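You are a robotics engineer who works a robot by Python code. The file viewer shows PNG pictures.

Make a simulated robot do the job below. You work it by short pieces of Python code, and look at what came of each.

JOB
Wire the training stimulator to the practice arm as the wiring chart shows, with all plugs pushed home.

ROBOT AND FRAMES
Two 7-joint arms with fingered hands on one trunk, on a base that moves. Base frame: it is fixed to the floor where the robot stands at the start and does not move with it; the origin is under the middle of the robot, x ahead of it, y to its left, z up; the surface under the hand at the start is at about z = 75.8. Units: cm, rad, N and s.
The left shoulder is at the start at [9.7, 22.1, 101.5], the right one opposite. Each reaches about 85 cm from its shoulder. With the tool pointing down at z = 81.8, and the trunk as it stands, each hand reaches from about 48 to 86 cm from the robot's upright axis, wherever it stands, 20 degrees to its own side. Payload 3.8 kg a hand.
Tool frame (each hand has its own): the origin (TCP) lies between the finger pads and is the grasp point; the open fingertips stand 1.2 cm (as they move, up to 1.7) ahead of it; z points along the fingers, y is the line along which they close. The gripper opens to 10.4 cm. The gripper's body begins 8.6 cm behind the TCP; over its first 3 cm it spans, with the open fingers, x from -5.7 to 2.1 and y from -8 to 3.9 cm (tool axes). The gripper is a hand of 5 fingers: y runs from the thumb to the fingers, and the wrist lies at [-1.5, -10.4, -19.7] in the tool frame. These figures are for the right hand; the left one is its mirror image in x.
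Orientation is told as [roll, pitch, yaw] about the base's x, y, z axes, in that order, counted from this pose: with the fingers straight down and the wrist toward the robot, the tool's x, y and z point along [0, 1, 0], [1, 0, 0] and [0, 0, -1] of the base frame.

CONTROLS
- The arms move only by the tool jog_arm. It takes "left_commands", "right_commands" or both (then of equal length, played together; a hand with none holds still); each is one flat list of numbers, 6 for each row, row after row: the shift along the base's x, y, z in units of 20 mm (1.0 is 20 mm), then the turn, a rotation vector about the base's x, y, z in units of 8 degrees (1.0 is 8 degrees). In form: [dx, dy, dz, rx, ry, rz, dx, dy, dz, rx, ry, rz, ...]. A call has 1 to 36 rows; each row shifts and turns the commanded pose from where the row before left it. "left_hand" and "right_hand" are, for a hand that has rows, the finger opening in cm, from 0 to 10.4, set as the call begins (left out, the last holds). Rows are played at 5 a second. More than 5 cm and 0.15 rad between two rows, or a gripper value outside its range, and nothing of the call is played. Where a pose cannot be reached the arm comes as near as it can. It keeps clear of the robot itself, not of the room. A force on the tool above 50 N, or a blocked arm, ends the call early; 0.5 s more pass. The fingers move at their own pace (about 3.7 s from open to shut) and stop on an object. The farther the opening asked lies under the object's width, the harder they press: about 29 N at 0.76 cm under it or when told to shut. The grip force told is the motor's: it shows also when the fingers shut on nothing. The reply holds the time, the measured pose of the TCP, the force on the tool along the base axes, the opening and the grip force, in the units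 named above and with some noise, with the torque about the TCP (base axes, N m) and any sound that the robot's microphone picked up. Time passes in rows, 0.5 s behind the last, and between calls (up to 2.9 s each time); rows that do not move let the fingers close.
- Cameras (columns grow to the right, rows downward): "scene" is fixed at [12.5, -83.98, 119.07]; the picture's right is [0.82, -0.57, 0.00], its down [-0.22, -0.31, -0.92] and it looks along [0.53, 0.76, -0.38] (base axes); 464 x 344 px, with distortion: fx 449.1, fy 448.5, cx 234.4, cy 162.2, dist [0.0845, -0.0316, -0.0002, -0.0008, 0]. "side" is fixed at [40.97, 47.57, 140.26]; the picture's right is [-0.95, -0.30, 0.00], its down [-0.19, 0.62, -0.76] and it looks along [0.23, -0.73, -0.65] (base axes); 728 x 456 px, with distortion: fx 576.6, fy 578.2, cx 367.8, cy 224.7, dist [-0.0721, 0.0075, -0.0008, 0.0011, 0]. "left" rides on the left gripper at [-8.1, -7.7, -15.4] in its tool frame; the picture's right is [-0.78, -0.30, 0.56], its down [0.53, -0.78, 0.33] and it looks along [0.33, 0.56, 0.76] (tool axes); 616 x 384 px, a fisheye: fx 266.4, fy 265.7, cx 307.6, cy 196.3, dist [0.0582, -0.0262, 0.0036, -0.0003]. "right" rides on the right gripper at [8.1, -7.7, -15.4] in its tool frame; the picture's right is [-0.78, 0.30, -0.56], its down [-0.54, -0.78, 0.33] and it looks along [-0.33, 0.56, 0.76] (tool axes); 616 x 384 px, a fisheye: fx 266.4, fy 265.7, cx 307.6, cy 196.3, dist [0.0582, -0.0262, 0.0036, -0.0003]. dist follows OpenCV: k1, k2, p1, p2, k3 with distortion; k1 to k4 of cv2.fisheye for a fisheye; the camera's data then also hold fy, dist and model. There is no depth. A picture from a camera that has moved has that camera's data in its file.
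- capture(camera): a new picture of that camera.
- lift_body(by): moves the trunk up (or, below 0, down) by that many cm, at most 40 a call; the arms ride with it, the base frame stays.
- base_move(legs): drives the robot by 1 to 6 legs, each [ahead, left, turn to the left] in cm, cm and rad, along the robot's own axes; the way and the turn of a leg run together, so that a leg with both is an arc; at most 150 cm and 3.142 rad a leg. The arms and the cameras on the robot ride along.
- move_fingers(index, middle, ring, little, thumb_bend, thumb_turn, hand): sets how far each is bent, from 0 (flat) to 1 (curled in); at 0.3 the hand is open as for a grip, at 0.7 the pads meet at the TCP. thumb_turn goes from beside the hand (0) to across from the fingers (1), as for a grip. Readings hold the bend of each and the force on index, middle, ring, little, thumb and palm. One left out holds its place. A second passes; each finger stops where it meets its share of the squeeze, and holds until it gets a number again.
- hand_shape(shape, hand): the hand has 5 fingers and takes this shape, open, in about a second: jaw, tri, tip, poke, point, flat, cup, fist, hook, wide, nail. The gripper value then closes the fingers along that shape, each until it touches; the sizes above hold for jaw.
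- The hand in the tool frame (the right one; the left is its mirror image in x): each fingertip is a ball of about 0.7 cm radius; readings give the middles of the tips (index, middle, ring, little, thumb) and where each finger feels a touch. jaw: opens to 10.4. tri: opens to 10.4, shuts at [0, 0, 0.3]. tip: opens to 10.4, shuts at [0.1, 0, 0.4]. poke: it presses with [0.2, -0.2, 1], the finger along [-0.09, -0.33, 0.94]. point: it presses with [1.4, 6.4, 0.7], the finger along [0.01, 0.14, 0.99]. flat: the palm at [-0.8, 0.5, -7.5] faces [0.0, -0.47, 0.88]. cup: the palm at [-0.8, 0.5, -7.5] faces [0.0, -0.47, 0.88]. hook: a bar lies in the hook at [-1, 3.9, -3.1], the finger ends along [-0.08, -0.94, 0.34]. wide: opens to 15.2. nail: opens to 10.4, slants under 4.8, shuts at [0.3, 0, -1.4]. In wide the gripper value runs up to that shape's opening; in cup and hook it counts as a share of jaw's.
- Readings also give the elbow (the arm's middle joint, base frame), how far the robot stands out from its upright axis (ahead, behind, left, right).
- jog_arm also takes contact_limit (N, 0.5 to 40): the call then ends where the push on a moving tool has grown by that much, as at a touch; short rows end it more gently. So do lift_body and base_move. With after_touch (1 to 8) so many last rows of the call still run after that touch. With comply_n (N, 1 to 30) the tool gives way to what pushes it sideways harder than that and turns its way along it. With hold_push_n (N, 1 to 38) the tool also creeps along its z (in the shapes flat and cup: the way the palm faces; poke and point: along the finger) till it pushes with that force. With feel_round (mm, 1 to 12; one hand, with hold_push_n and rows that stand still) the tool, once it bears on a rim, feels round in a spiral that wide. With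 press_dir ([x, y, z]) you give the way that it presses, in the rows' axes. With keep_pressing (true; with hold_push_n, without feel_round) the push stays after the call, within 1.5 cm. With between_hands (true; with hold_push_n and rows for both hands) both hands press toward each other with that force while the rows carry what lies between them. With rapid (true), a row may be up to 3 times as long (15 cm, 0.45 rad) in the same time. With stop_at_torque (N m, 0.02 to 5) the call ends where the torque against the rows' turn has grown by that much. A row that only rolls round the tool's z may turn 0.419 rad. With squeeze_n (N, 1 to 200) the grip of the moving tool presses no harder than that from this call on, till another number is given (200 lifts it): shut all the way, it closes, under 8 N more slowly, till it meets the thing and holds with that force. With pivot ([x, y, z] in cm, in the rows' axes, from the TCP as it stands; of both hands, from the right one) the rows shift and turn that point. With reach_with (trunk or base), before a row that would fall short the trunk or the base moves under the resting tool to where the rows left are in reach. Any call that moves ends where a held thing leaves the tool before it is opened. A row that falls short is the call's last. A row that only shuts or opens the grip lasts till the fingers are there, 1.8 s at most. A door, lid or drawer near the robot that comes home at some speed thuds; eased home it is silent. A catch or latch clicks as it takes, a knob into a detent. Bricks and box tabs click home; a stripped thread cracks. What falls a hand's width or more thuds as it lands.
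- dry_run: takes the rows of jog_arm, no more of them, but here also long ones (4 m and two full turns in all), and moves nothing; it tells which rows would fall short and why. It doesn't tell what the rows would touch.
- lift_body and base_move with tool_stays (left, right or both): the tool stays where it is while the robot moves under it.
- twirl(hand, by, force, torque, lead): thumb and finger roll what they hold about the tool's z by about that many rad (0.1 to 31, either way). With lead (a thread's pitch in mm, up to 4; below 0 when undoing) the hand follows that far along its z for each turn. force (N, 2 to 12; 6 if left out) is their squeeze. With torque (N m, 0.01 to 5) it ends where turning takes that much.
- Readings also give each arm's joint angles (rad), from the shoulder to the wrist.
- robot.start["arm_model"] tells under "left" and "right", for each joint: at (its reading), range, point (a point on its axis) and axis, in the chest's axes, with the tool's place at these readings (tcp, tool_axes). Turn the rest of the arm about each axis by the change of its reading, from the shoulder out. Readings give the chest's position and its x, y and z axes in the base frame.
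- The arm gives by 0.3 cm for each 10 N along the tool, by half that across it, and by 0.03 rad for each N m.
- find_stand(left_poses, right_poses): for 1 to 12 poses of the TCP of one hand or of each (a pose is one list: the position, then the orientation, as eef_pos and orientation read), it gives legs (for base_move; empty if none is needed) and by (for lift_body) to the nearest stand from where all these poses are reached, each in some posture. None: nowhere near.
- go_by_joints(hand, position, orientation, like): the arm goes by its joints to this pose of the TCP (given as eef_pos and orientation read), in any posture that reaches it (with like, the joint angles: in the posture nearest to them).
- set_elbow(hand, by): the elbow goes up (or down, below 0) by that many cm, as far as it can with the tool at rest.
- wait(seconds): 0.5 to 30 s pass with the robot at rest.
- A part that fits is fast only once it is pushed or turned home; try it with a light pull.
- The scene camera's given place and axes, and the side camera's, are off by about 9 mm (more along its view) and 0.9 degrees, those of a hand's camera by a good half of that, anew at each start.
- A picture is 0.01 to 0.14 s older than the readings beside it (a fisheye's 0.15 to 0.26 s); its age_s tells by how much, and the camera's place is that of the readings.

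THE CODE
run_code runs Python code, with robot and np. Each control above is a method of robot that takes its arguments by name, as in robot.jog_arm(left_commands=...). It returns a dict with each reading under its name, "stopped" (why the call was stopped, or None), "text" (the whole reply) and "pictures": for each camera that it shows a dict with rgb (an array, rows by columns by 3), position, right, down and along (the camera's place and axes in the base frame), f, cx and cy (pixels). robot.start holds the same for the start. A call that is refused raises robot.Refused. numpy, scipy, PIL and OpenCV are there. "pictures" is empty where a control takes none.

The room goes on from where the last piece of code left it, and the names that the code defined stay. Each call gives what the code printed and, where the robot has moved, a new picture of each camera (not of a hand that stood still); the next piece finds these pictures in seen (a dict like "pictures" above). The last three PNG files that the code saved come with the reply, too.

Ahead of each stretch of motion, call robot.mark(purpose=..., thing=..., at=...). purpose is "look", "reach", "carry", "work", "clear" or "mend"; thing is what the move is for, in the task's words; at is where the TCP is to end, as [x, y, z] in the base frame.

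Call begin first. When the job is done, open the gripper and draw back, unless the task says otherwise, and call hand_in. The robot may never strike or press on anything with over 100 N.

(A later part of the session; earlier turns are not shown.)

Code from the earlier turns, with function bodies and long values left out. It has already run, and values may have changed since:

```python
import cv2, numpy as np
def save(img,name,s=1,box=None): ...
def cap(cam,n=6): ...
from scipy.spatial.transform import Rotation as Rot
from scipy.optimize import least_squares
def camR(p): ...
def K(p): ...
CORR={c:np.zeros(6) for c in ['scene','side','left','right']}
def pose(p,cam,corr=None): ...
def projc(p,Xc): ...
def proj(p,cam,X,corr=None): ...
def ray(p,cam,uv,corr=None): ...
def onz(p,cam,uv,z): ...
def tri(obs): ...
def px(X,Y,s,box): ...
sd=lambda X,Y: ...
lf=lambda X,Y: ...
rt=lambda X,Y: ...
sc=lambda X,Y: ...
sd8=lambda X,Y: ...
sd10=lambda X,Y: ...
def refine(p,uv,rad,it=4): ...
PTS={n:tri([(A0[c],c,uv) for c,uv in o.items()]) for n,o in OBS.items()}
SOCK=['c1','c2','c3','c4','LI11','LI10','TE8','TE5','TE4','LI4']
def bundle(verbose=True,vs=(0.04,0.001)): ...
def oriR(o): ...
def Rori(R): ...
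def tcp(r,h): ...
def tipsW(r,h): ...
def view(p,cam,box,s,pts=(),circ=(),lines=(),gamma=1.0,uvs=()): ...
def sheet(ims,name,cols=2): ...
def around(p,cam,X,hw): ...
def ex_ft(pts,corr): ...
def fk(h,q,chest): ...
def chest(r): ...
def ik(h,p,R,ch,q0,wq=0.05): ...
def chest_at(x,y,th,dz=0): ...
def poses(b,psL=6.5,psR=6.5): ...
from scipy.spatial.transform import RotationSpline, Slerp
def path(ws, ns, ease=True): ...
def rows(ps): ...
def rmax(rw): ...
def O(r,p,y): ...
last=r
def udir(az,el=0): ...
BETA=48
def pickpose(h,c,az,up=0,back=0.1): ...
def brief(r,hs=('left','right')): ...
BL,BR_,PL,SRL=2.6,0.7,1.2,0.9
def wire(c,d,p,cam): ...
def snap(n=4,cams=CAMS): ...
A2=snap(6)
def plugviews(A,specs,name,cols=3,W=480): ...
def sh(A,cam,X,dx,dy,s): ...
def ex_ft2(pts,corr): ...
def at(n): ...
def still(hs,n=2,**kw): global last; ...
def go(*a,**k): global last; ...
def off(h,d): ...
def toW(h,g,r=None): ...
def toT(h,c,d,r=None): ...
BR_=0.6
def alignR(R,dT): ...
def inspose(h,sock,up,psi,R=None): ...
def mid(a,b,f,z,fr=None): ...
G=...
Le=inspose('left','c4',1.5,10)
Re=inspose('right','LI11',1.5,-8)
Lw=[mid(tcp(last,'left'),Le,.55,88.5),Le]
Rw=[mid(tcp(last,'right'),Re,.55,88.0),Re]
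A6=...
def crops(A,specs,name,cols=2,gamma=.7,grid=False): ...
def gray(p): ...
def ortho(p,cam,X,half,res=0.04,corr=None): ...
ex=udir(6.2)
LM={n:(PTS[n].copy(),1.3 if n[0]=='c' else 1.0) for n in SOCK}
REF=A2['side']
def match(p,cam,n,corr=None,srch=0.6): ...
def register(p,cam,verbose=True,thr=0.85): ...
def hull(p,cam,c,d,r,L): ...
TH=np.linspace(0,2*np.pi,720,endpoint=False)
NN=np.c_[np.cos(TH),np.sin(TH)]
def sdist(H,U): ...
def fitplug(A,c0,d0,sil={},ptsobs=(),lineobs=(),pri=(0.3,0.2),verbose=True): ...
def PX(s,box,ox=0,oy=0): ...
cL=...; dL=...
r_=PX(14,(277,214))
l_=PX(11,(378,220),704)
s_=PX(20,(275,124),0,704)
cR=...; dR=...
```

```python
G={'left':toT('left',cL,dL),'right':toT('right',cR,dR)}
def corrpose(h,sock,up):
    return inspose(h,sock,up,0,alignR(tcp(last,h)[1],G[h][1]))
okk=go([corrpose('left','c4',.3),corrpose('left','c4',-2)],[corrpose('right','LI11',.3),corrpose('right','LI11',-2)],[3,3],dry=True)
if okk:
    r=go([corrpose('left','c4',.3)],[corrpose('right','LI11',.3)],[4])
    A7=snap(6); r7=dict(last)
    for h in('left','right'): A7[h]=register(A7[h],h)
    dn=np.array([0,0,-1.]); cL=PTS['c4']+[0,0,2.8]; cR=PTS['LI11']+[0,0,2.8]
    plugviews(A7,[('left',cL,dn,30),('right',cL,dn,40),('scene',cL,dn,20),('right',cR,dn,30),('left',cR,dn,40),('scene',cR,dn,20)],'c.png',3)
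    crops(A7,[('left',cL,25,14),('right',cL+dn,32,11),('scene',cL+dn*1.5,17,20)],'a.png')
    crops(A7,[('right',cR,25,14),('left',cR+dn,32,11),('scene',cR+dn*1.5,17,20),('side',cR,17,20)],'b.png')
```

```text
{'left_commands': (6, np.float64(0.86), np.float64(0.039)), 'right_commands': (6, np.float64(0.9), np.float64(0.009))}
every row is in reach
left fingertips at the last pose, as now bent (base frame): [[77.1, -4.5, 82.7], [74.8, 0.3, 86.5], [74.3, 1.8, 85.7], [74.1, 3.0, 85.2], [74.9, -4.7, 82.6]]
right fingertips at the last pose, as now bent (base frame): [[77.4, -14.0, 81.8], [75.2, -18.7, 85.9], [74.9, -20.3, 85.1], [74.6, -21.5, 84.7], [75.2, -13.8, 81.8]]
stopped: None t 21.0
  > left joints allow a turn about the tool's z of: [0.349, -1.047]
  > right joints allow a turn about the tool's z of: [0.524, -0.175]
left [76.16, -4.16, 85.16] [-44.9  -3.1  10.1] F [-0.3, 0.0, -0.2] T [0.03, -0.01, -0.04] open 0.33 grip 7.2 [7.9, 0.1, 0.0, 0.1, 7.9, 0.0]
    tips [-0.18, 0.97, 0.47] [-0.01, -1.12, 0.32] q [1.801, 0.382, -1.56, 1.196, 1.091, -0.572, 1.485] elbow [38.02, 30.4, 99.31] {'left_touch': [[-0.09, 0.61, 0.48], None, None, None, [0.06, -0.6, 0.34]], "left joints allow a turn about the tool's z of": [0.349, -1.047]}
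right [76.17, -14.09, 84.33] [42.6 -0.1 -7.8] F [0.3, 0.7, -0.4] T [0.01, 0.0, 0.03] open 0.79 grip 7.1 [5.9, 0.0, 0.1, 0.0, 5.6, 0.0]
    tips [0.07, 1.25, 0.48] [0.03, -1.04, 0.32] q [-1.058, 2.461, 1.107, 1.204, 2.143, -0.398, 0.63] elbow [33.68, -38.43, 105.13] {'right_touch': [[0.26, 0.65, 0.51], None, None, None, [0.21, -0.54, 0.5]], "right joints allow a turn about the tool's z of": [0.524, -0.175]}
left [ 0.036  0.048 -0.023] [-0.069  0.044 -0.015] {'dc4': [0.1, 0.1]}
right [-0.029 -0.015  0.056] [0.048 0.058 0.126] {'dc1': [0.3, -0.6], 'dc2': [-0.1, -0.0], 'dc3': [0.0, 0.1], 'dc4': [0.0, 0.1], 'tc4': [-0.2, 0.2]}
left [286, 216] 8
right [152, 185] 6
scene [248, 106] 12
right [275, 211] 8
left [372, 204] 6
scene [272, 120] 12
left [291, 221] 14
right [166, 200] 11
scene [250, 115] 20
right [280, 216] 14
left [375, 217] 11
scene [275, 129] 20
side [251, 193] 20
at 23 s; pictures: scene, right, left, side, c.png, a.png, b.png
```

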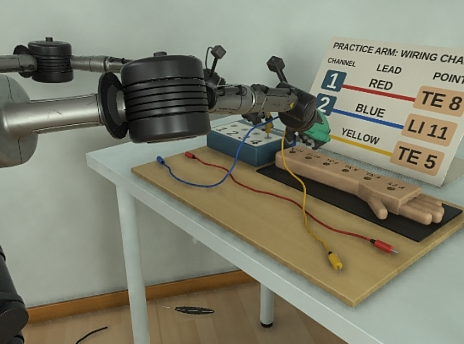

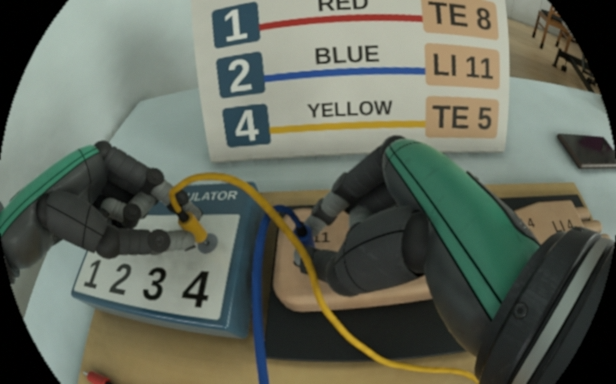

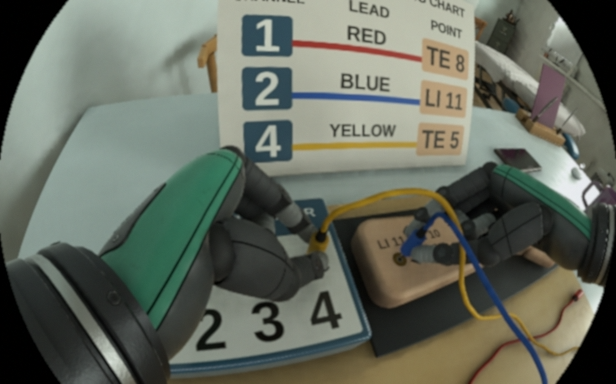

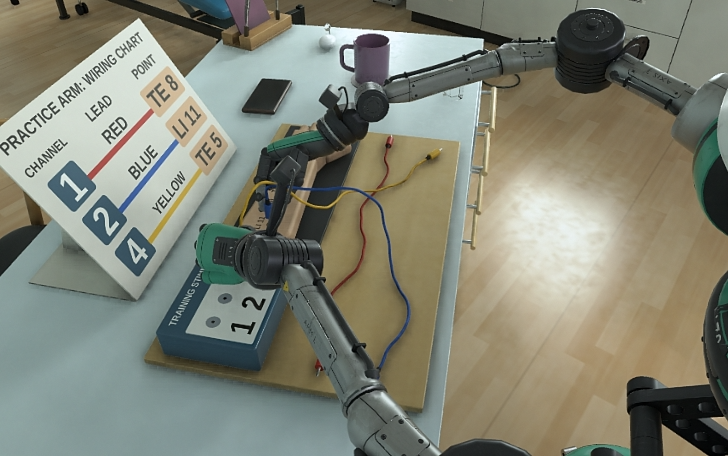

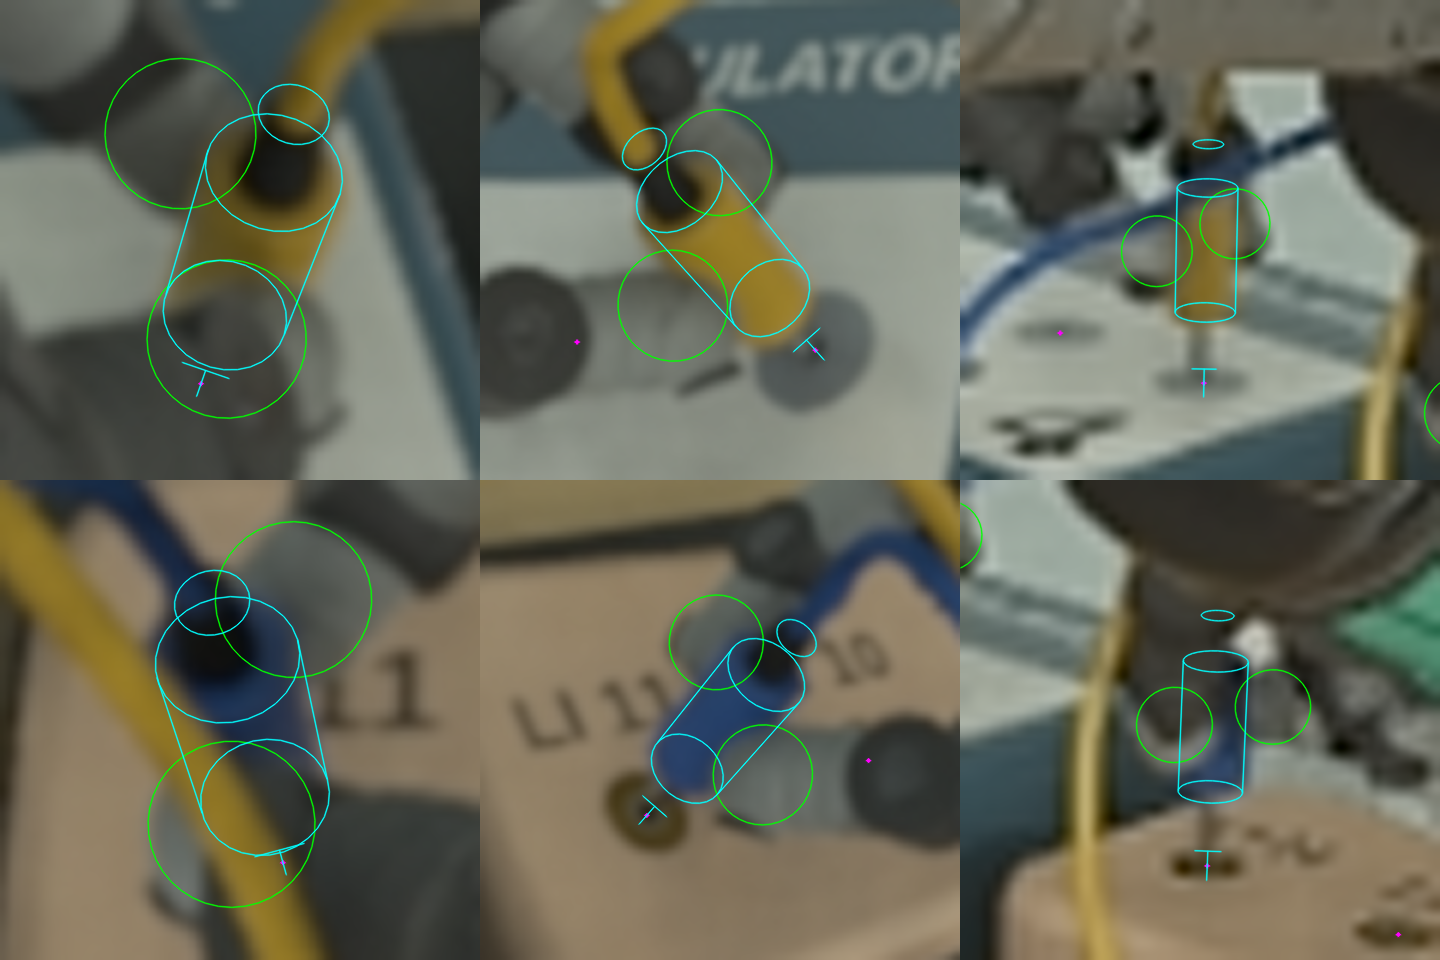

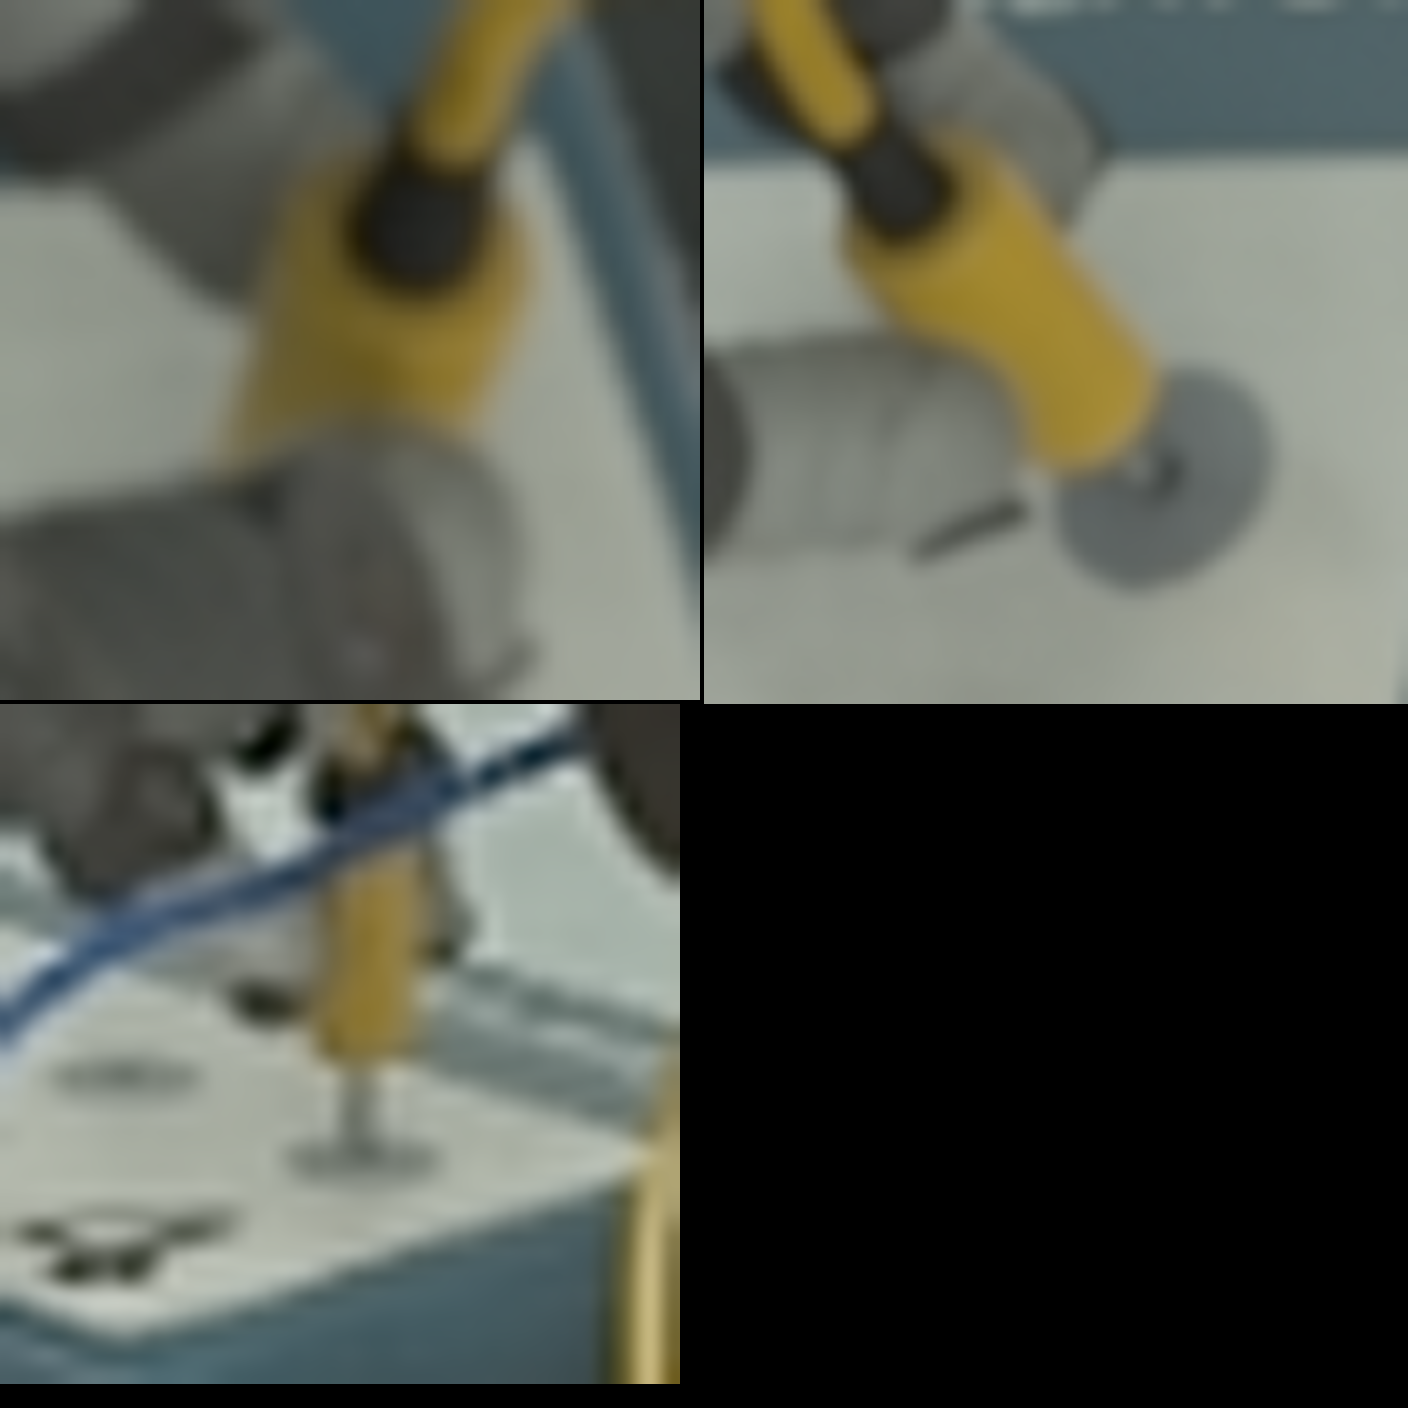

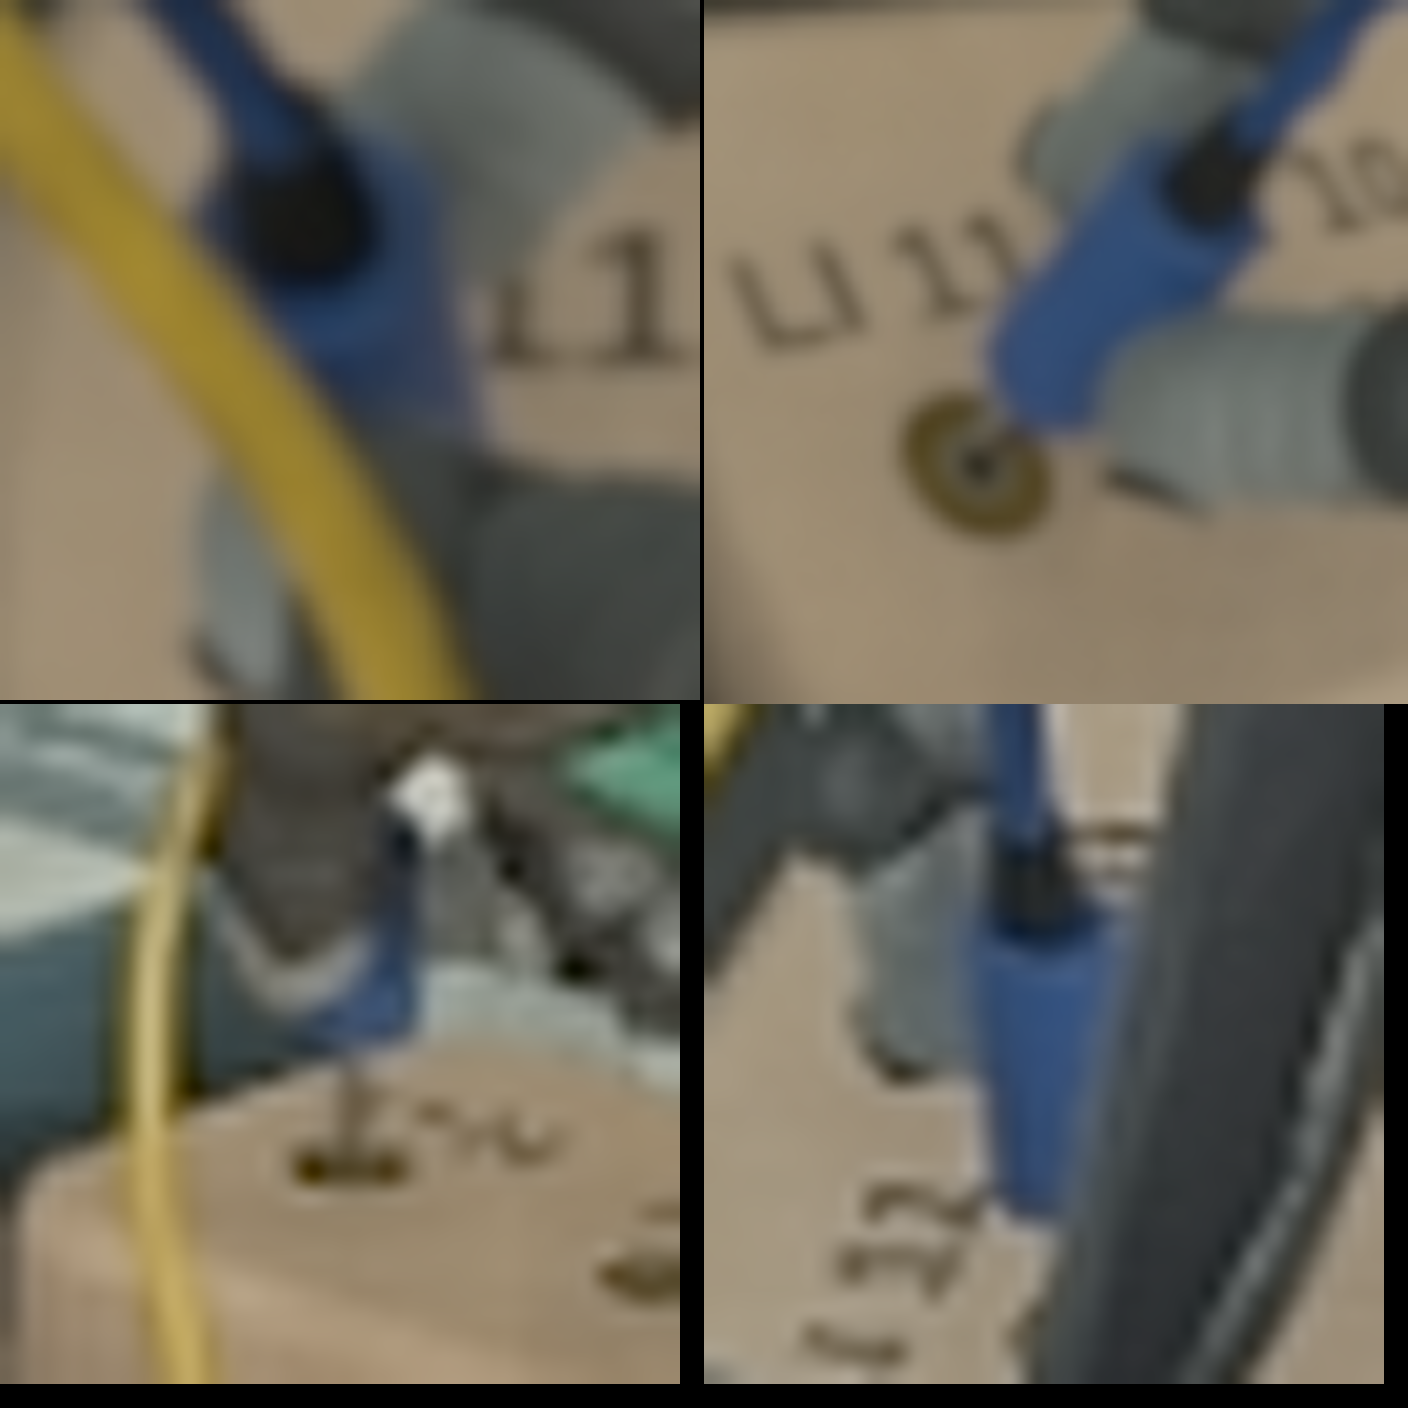

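```python
def rel(h,steps,**kw):
    global last
    rw=[]
    for s in steps: rw+=[float(v)/2 for v in s[:3]]+([float(v)/8 for v in s[3:]] if len(s)>3 else [0.,0.,0.])
    r=robot.jog_arm(**{h+'_commands':rw},**kw); last={x:v for x,v in last.items() if 'touch' not in x and 'mean' not in x}; last.update(r); brief(r,[h]); return r
robot.mark(purpose='work',thing='yellow plug into channel 4',at=[float(v) for v in tcp(last,'left')[0]+[0,0,-1.6]])
r=rel('left',[(.06,-.03,-.04)]+[(0,0,-.15)]*8,contact_limit=4)
A8=snap(4)
for h in('left','right'): A8[h]=register(A8[h],h,False)
cL=PTS['c4']+[0,0,2.8+tcp(last,'left')[0][2]-85.16]; print(cL)
plugviews(A8,[('left',cL,dn,30),('right',cL,dn,40),('scene',cL,dn,20)],'a.png',3)
```

```text
stopped: stopped in row 8 (left hand): the force on the tool changed by as much as was asked; the commanded pose now lies on the row's line, as far along as the tool got t 24.8
  > left joints allow a turn about the tool's z of: [0.349, -1.047]
  > stopped in row 8 (left hand): the force on the tool changed by as much as was asked; the commanded pose now lies on the row's line, as far along as the tool got
left [76.15, -4.32, 84.32] [-44.6  -3.1  10.3] F [-1.5, 0.7, -0.3] T [-0.01, 0.07, -0.02] open 0.28 grip 14.6 [14.5, 0.0, 0.0, 0.0, 15.6, 0.1]
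    tips [-0.19, 0.98, 0.49] [-0.03, -1.18, 0.25] q [1.787, 0.375, -1.56, 1.185, 1.073, -0.565, 1.485] elbow [38.05, 30.11, 99.05] {'left_touch': [[-0.21, 0.6, 0.37], None, None, None, [0.07, -0.63, 0.3]], "left joints allow a turn about the tool's z of": [0.349, -1.047]}
[76.078 -4.945 83.962]
left [287, 217] 8
right [157, 190] 6
scene [247, 109] 12
at 25 s; pictures: scene, left, side, a.png
```

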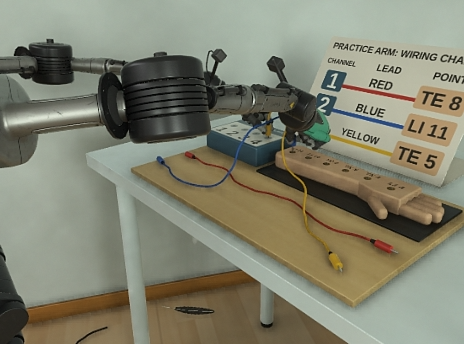

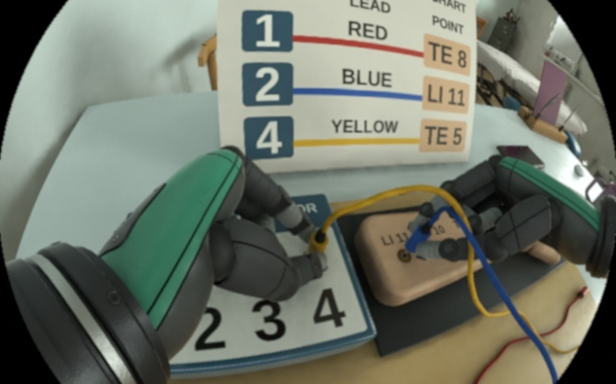

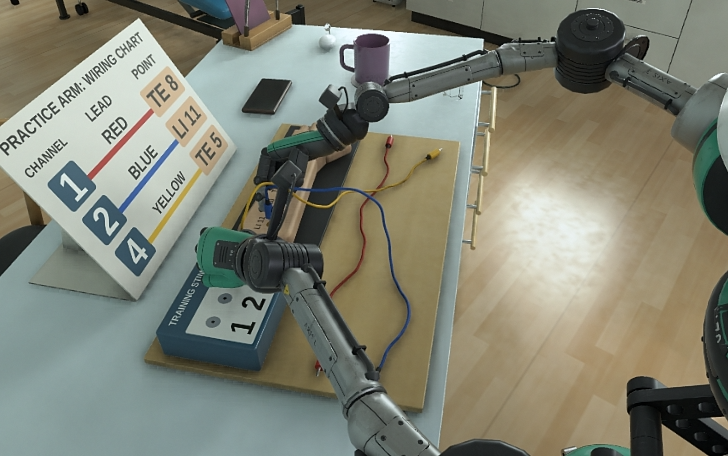

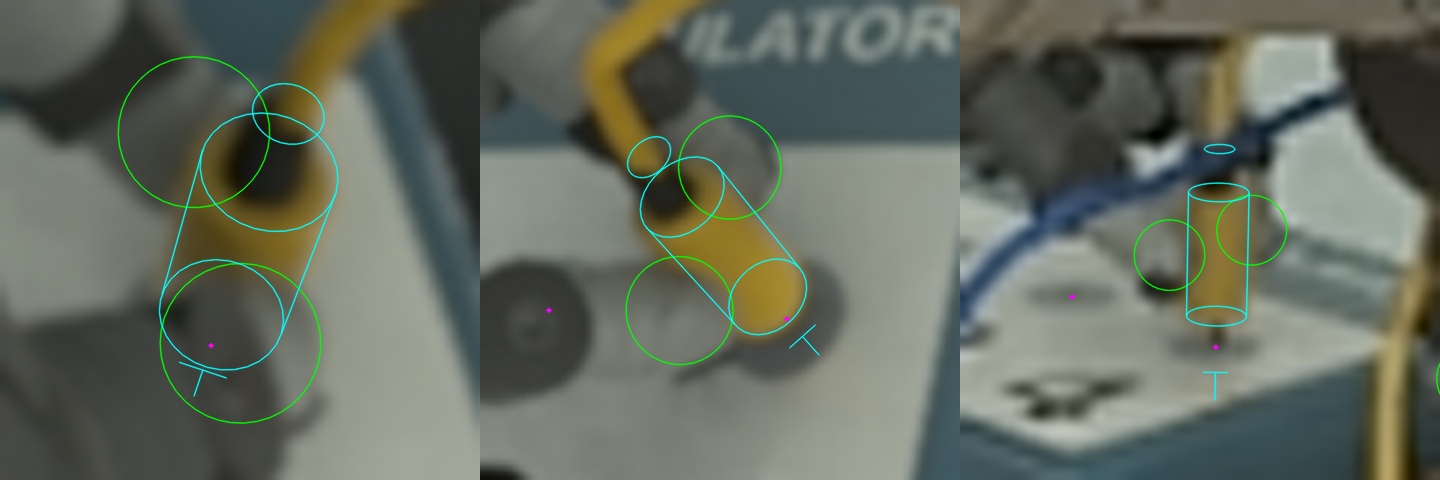

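```python
r=rel('left',[(0,0,-.12)]*10,contact_limit=14,squeeze_n=22)
A8=snap(4)
for h in('left','right'): A8[h]=register(A8[h],h,False)
cL=PTS['c4']+[0,0,1.3]
plugviews(A8,[('left',cL,dn,30),('right',cL,dn,40),('scene',cL,dn,20)],'a.png',3)
```

```text
stopped: None t 27.3
  > left joints allow a turn about the tool's z of: [0.349, -1.047]
left [76.16, -4.27, 83.89] [-44.9  -3.6  10.3] F [0.6, 2.8, 8.6] T [0.0, -0.08, 0.02] open 0.2 grip 22.0 [22.0, 0.0, 0.1, 0.1, 18.1, 0.0]
    tips [-0.11, 0.82, 0.53] [-0.19, -0.98, 0.32] q [1.772, 0.377, -1.557, 1.183, 1.047, -0.548, 1.497] elbow [37.55, 30.06, 98.4] {'left_touch': [[-0.19, 0.56, 0.5], None, None, None, [-0.37, -0.62, 0.48]], "left joints allow a turn about the tool's z of": [0.349, -1.047]}
left [288, 220] 8
right [162, 194] 6
scene [247, 112] 12
at 27 s; pictures: scene, left, side, a.png
```

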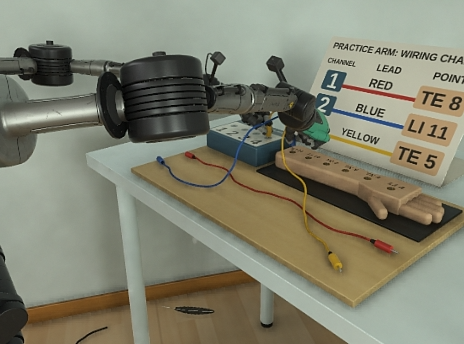

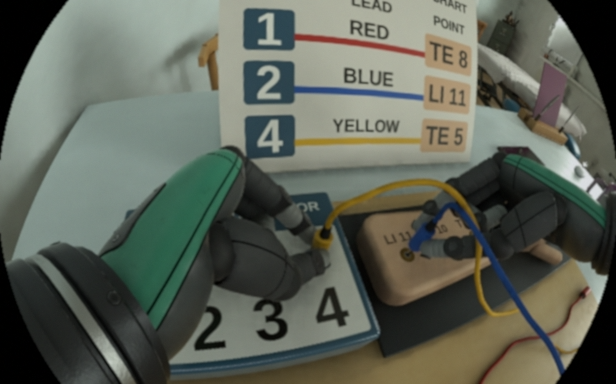

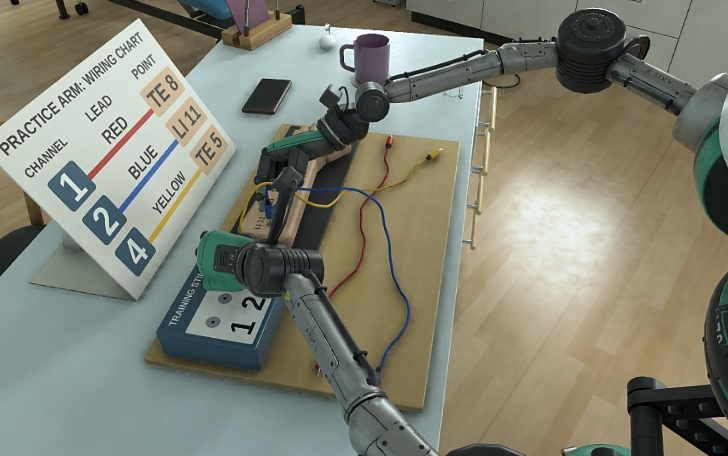

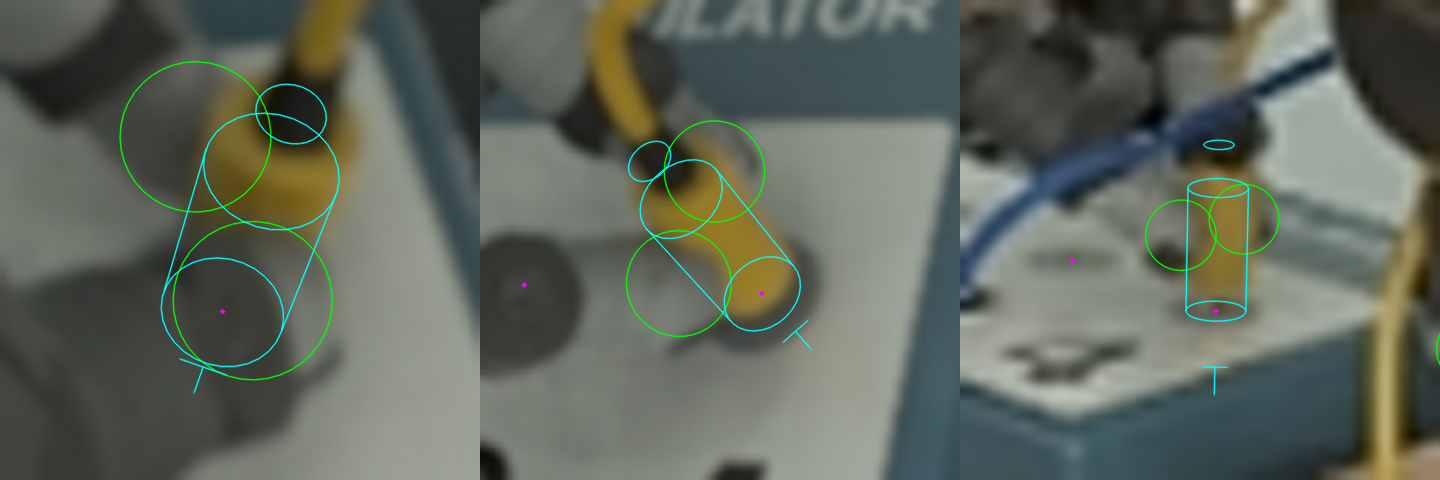

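```python
r=rel('left',[(-.05,.04,-.08)]*2+[(0,0,-.12)]*6,contact_limit=10)
A8=snap(4)
for h in('left','right'): A8[h]=register(A8[h],h,False)
plugviews(A8,[('left',cL,dn,30),('right',cL,dn,40),('scene',cL,dn,20)],'a.png',3)
crops(A8,[('left',cL,25,9),('right',cL,25,9),('scene',cL,15,15)],'b.png',3)
```

```text
stopped: None t 29.1
  > left joints allow a turn about the tool's z of: [0.349, -1.222]
  > heard: snap
left [76.02, -4.3, 83.4] [-45.   -3.8  10.3] F [1.0, 1.8, 12.1] T [-0.05, -0.02, 0.04] open 0.21 grip 21.7 [23.2, 0.1, 0.0, 0.0, 18.4, 0.1]
    tips [-0.11, 0.82, 0.53] [-0.19, -0.98, 0.32] q [1.758, 0.38, -1.555, 1.187, 1.03, -0.539, 1.506] elbow [37.44, 30.24, 98.29] {'left_touch': [[-0.26, 0.51, 0.52], None, None, None, [-0.27, -0.58, 0.44]], "left joints allow a turn about the tool's z of": [0.349, -1.222]}
left [290, 215] 8
right [162, 195] 6
scene [247, 112] 12
left [295, 220] 9
right [177, 210] 9
scene [252, 117] 15
at 29 s; pictures: scene, left, side, a.png, b.png
```

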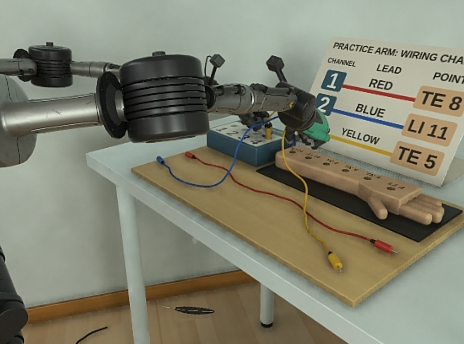

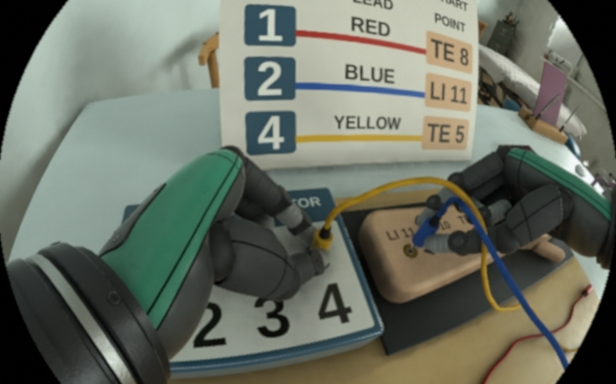

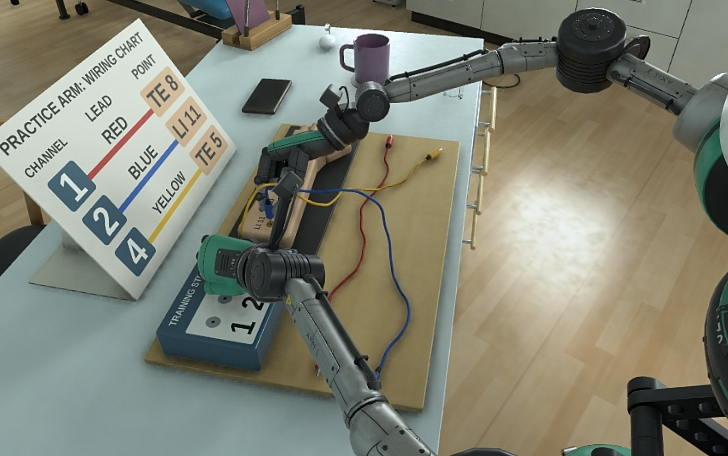

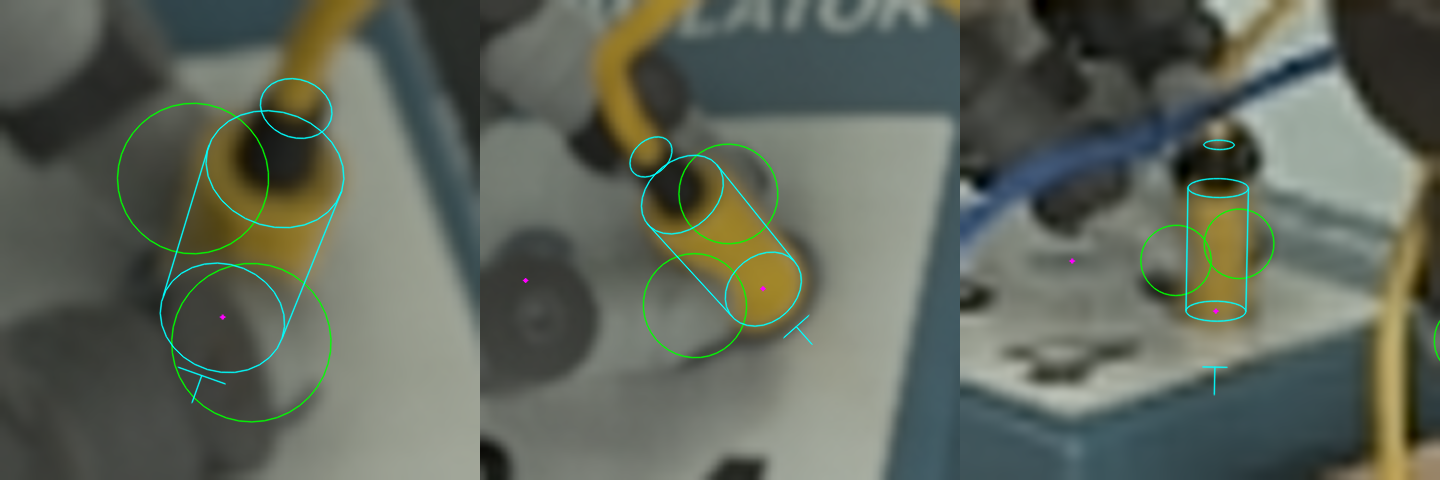

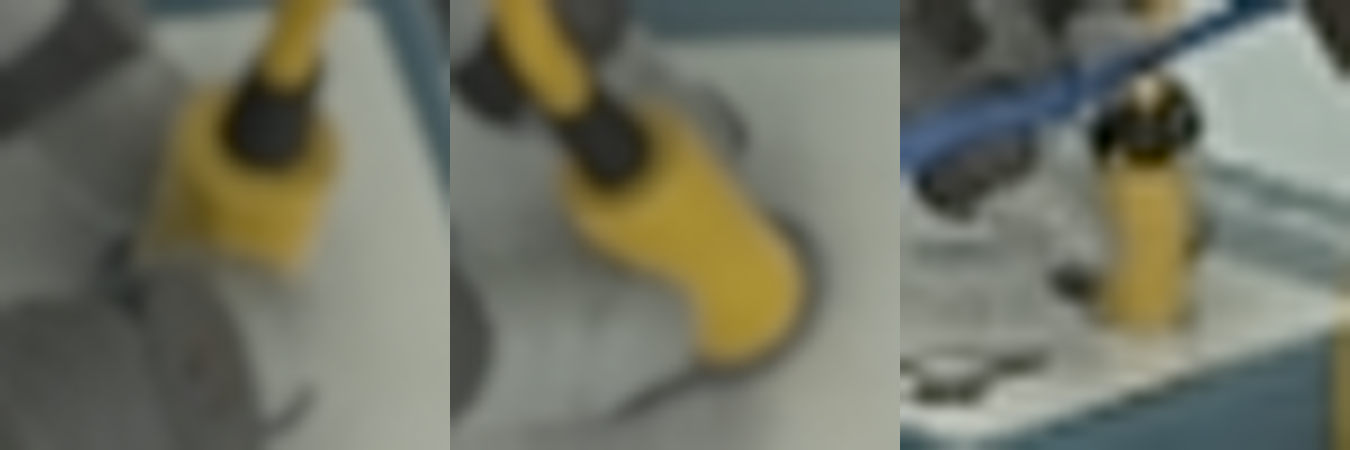

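```python
r=rel('left',[(0,0,.4)]*2+[(0,0,.2)]*2+[(0,0,.12)]+[(0,0,0)]*2)
A8=snap(4)
for h in('left','right'): A8[h]=register(A8[h],h,False)
cR=PTS['LI11']+[0,0,2.9]
plugviews(A8,[('left',cL,dn,30),('right',cL,dn,40),('scene',cL,dn,20),('right',cR,dn,30),('left',cR,dn,40),('scene',cR,dn,20),('side',cR,dn,20)],'a.png',3)
```

```text
stopped: None t 30.6
  > left joints allow a turn about the tool's z of: [0.349, -1.047]
left [76.04, -4.25, 83.71] [-44.5  -3.3  10.4] F [1.3, 1.6, -1.3] T [0.0, 0.01, 0.02] open 0.17 grip 21.7 [20.4, 0.0, 0.0, 0.1, 16.1, 0.1]
    tips [-0.11, 0.82, 0.53] [0.21, -0.83, 0.14] q [1.766, 0.379, -1.55, 1.19, 1.045, -0.564, 1.494] elbow [37.73, 30.05, 98.13] {'left_mean force': [1.72, 1.83, -1.22], 'left_touch': [[-0.19, 0.53, 0.51], None, None, None, [0.12, -0.49, 0.34]], "left joints allow a turn about the tool's z of": [0.349, -1.047]}
left [289, 216] 8
right [161, 195] 6
scene [247, 112] 12
right [274, 212] 8
left [383, 193] 6
scene [272, 119] 12
side [248, 189] 12
at 31 s; pictures: scene, side, a.png
```

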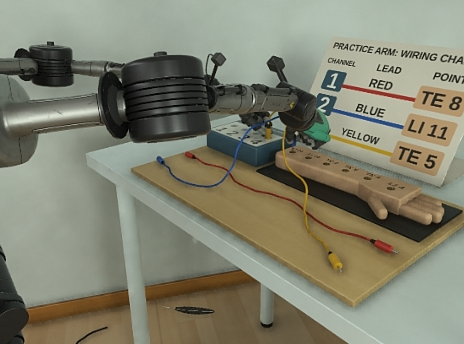

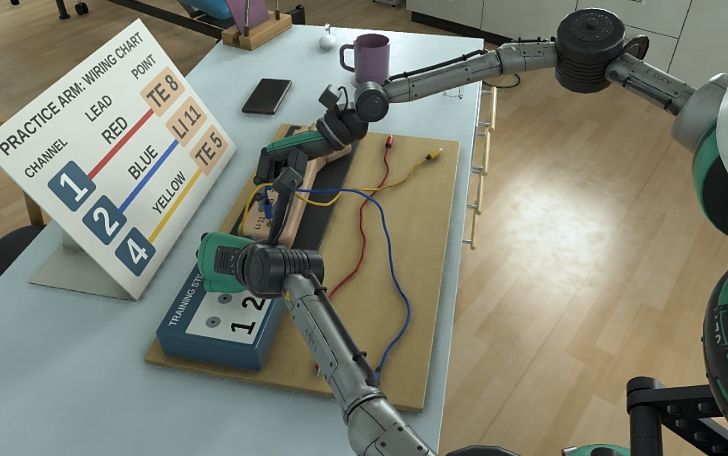

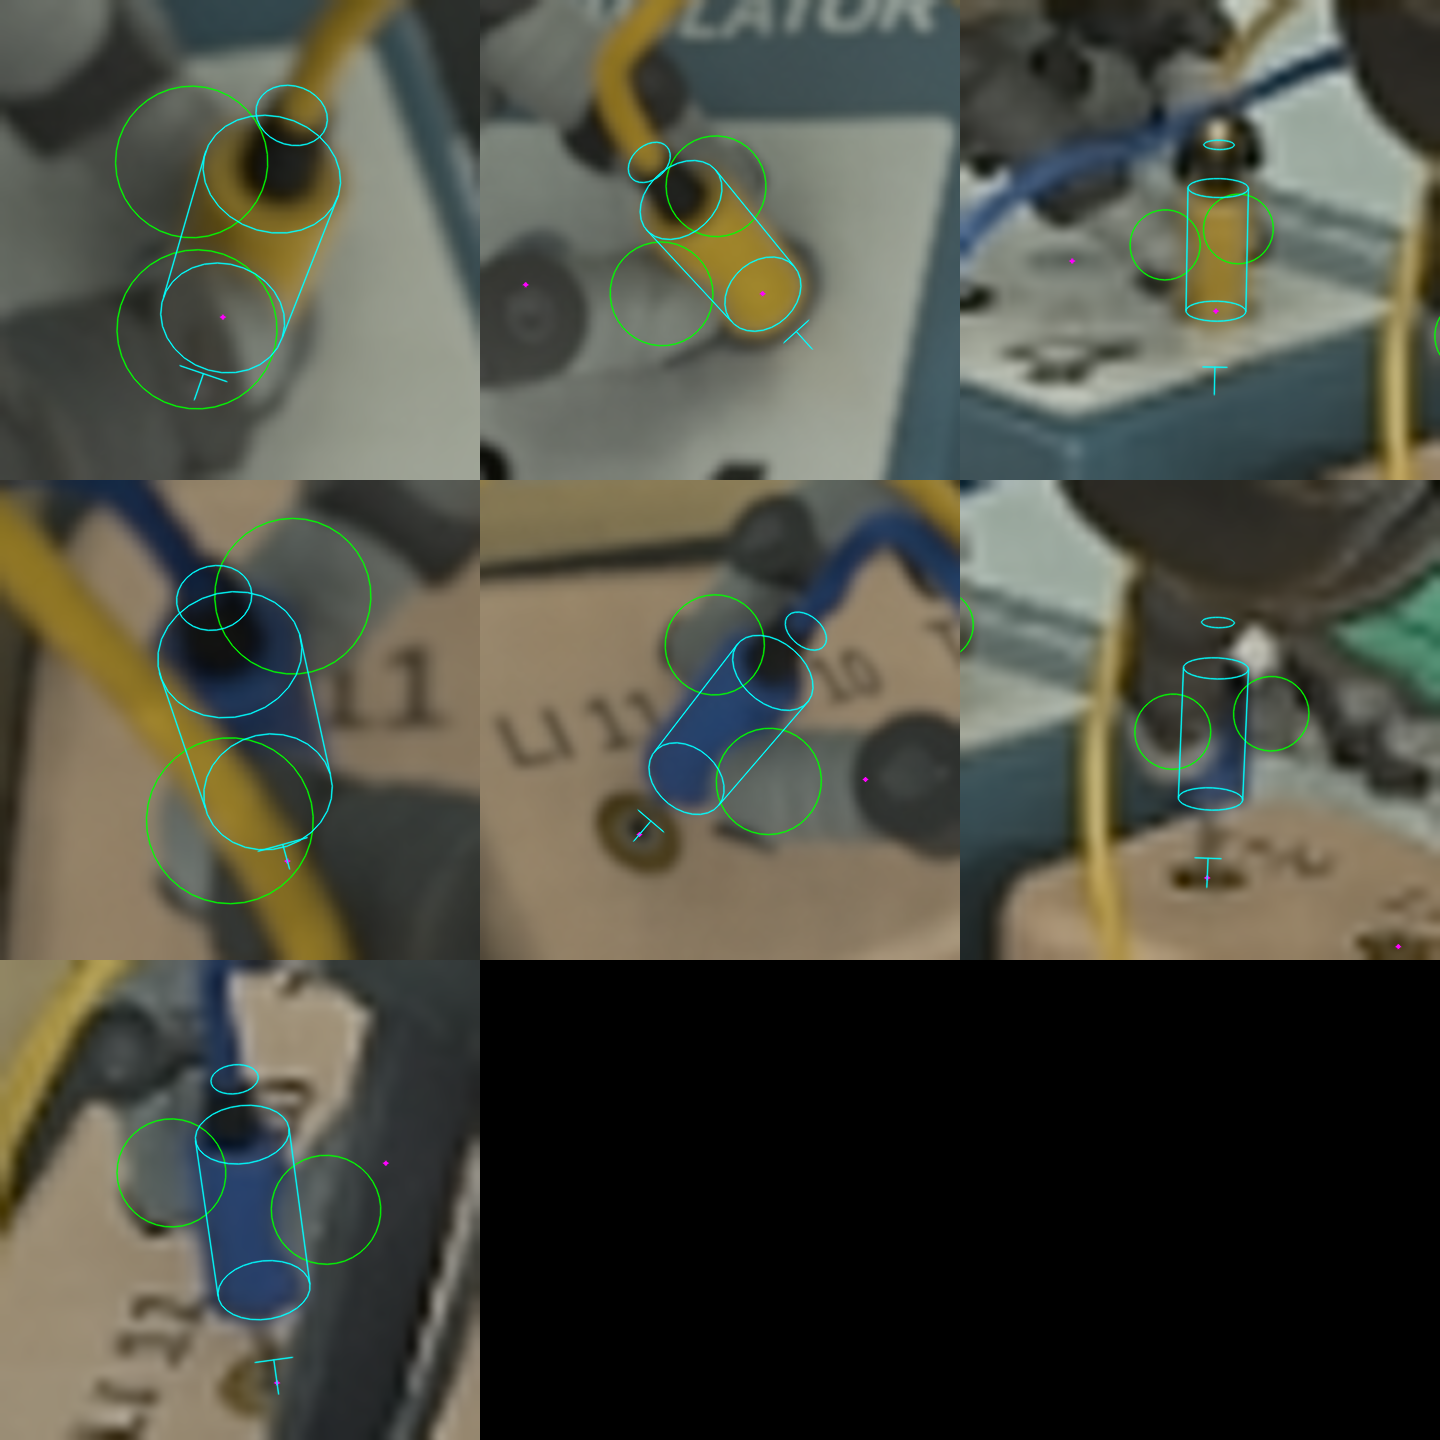

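```python
def rel2(Ls,Rs,**kw):
    global last
    f=lambda steps:[x for s in steps for x in [float(v)/2 for v in s[:3]]+([float(v)/8 for v in s[3:]] if len(s)>3 else [0.,0.,0.])]
    r=robot.jog_arm(left_commands=f(Ls),right_commands=f(Rs),**kw); last={x:v for x,v in last.items() if 'touch' not in x and 'mean' not in x}; last.update(r); brief(r); return r
Z=(0,0,0)
def look(n=4):
    A=snap(n)
    for h in('left','right'): A[h]=register(A[h],h,False)
    return A
robot.mark(purpose='work',thing='blue plug into LI 11',at=[float(v) for v in tcp(last,'right')[0]+[0,0,-1.7]])
print(last['right_eef_pos'])
r=rel2([Z]*9,[(-.09,0,-.05)]+[(0,0,-.15)]*8,contact_limit=4,left_hand=3.0)
A9=look()
cR=PTS['LI11']+[0,0,2.9+tcp(last,'right')[0][2]-84.33]; print(cR)
plugviews(A9,[('right',cR,dn,30),('left',cR,dn,40),('scene',cR,dn,20),('side',cR,dn,20),('right',cL,dn,40),('scene',cL,dn,20)],'a.png',3)
```

```text
[76.15, -14.06, 84.43]
stopped: stopped in row 9 (right hand): the force on the tool changed by as much as was asked; the commanded pose now lies on the row's line, as far along as the tool got t 33.0
  > left joints allow a turn about the tool's z of: [0.349, -1.047]
  > right joints allow a turn about the tool's z of: [0.524, 0.0]
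  > stopped in row 9 (right hand): the force on the tool changed by as much as was asked; the commanded pose now lies on the row's line, as far along as the tool got
left [76.02, -4.24, 83.61] [-44.6  -3.3  10.2] F [-0.5, -0.2, 0.3] T [0.0, -0.02, -0.05] open 2.9 grip 0.0 [0.0, 0.1, 0.0, 0.0, 0.1, 0.0]
    tips [-0.07, 2.21, 0.4] [-0.03, -2.29, 0.33] q [1.766, 0.379, -1.55, 1.19, 1.045, -0.562, 1.494] elbow [37.57, 30.23, 98.36] {"left joints allow a turn about the tool's z of": [0.349, -1.047]}
right [76.03, -14.11, 83.4] [42.6 -0.1 -7.7] F [-0.1, 0.3, -0.8] T [-0.02, -0.01, -0.02] open 0.75 grip 13.5 [11.3, 0.1, 0.0, 0.0, 10.7, 0.0]
    tips [0.05, 1.09, 0.34] [-0.07, -0.98, 0.32] q [-1.073, 2.461, 1.107, 1.204, 2.142, -0.386, 0.623] elbow [34.15, -38.22, 104.69] {'right_touch': [[0.22, 0.81, 0.49], None, None, None, [0.14, -0.51, 0.39]], "right joints allow a turn about the tool's z of": [0.524, 0.0]}
left no landmarks
[ 76.197 -13.643  83.   ]
right [274, 210] 8
left [378, 200] 6
scene [272, 123] 12
side [249, 194] 12
right [156, 188] 6
scene [247, 112] 12
at 33 s; pictures: scene, right, left, side, a.png
```

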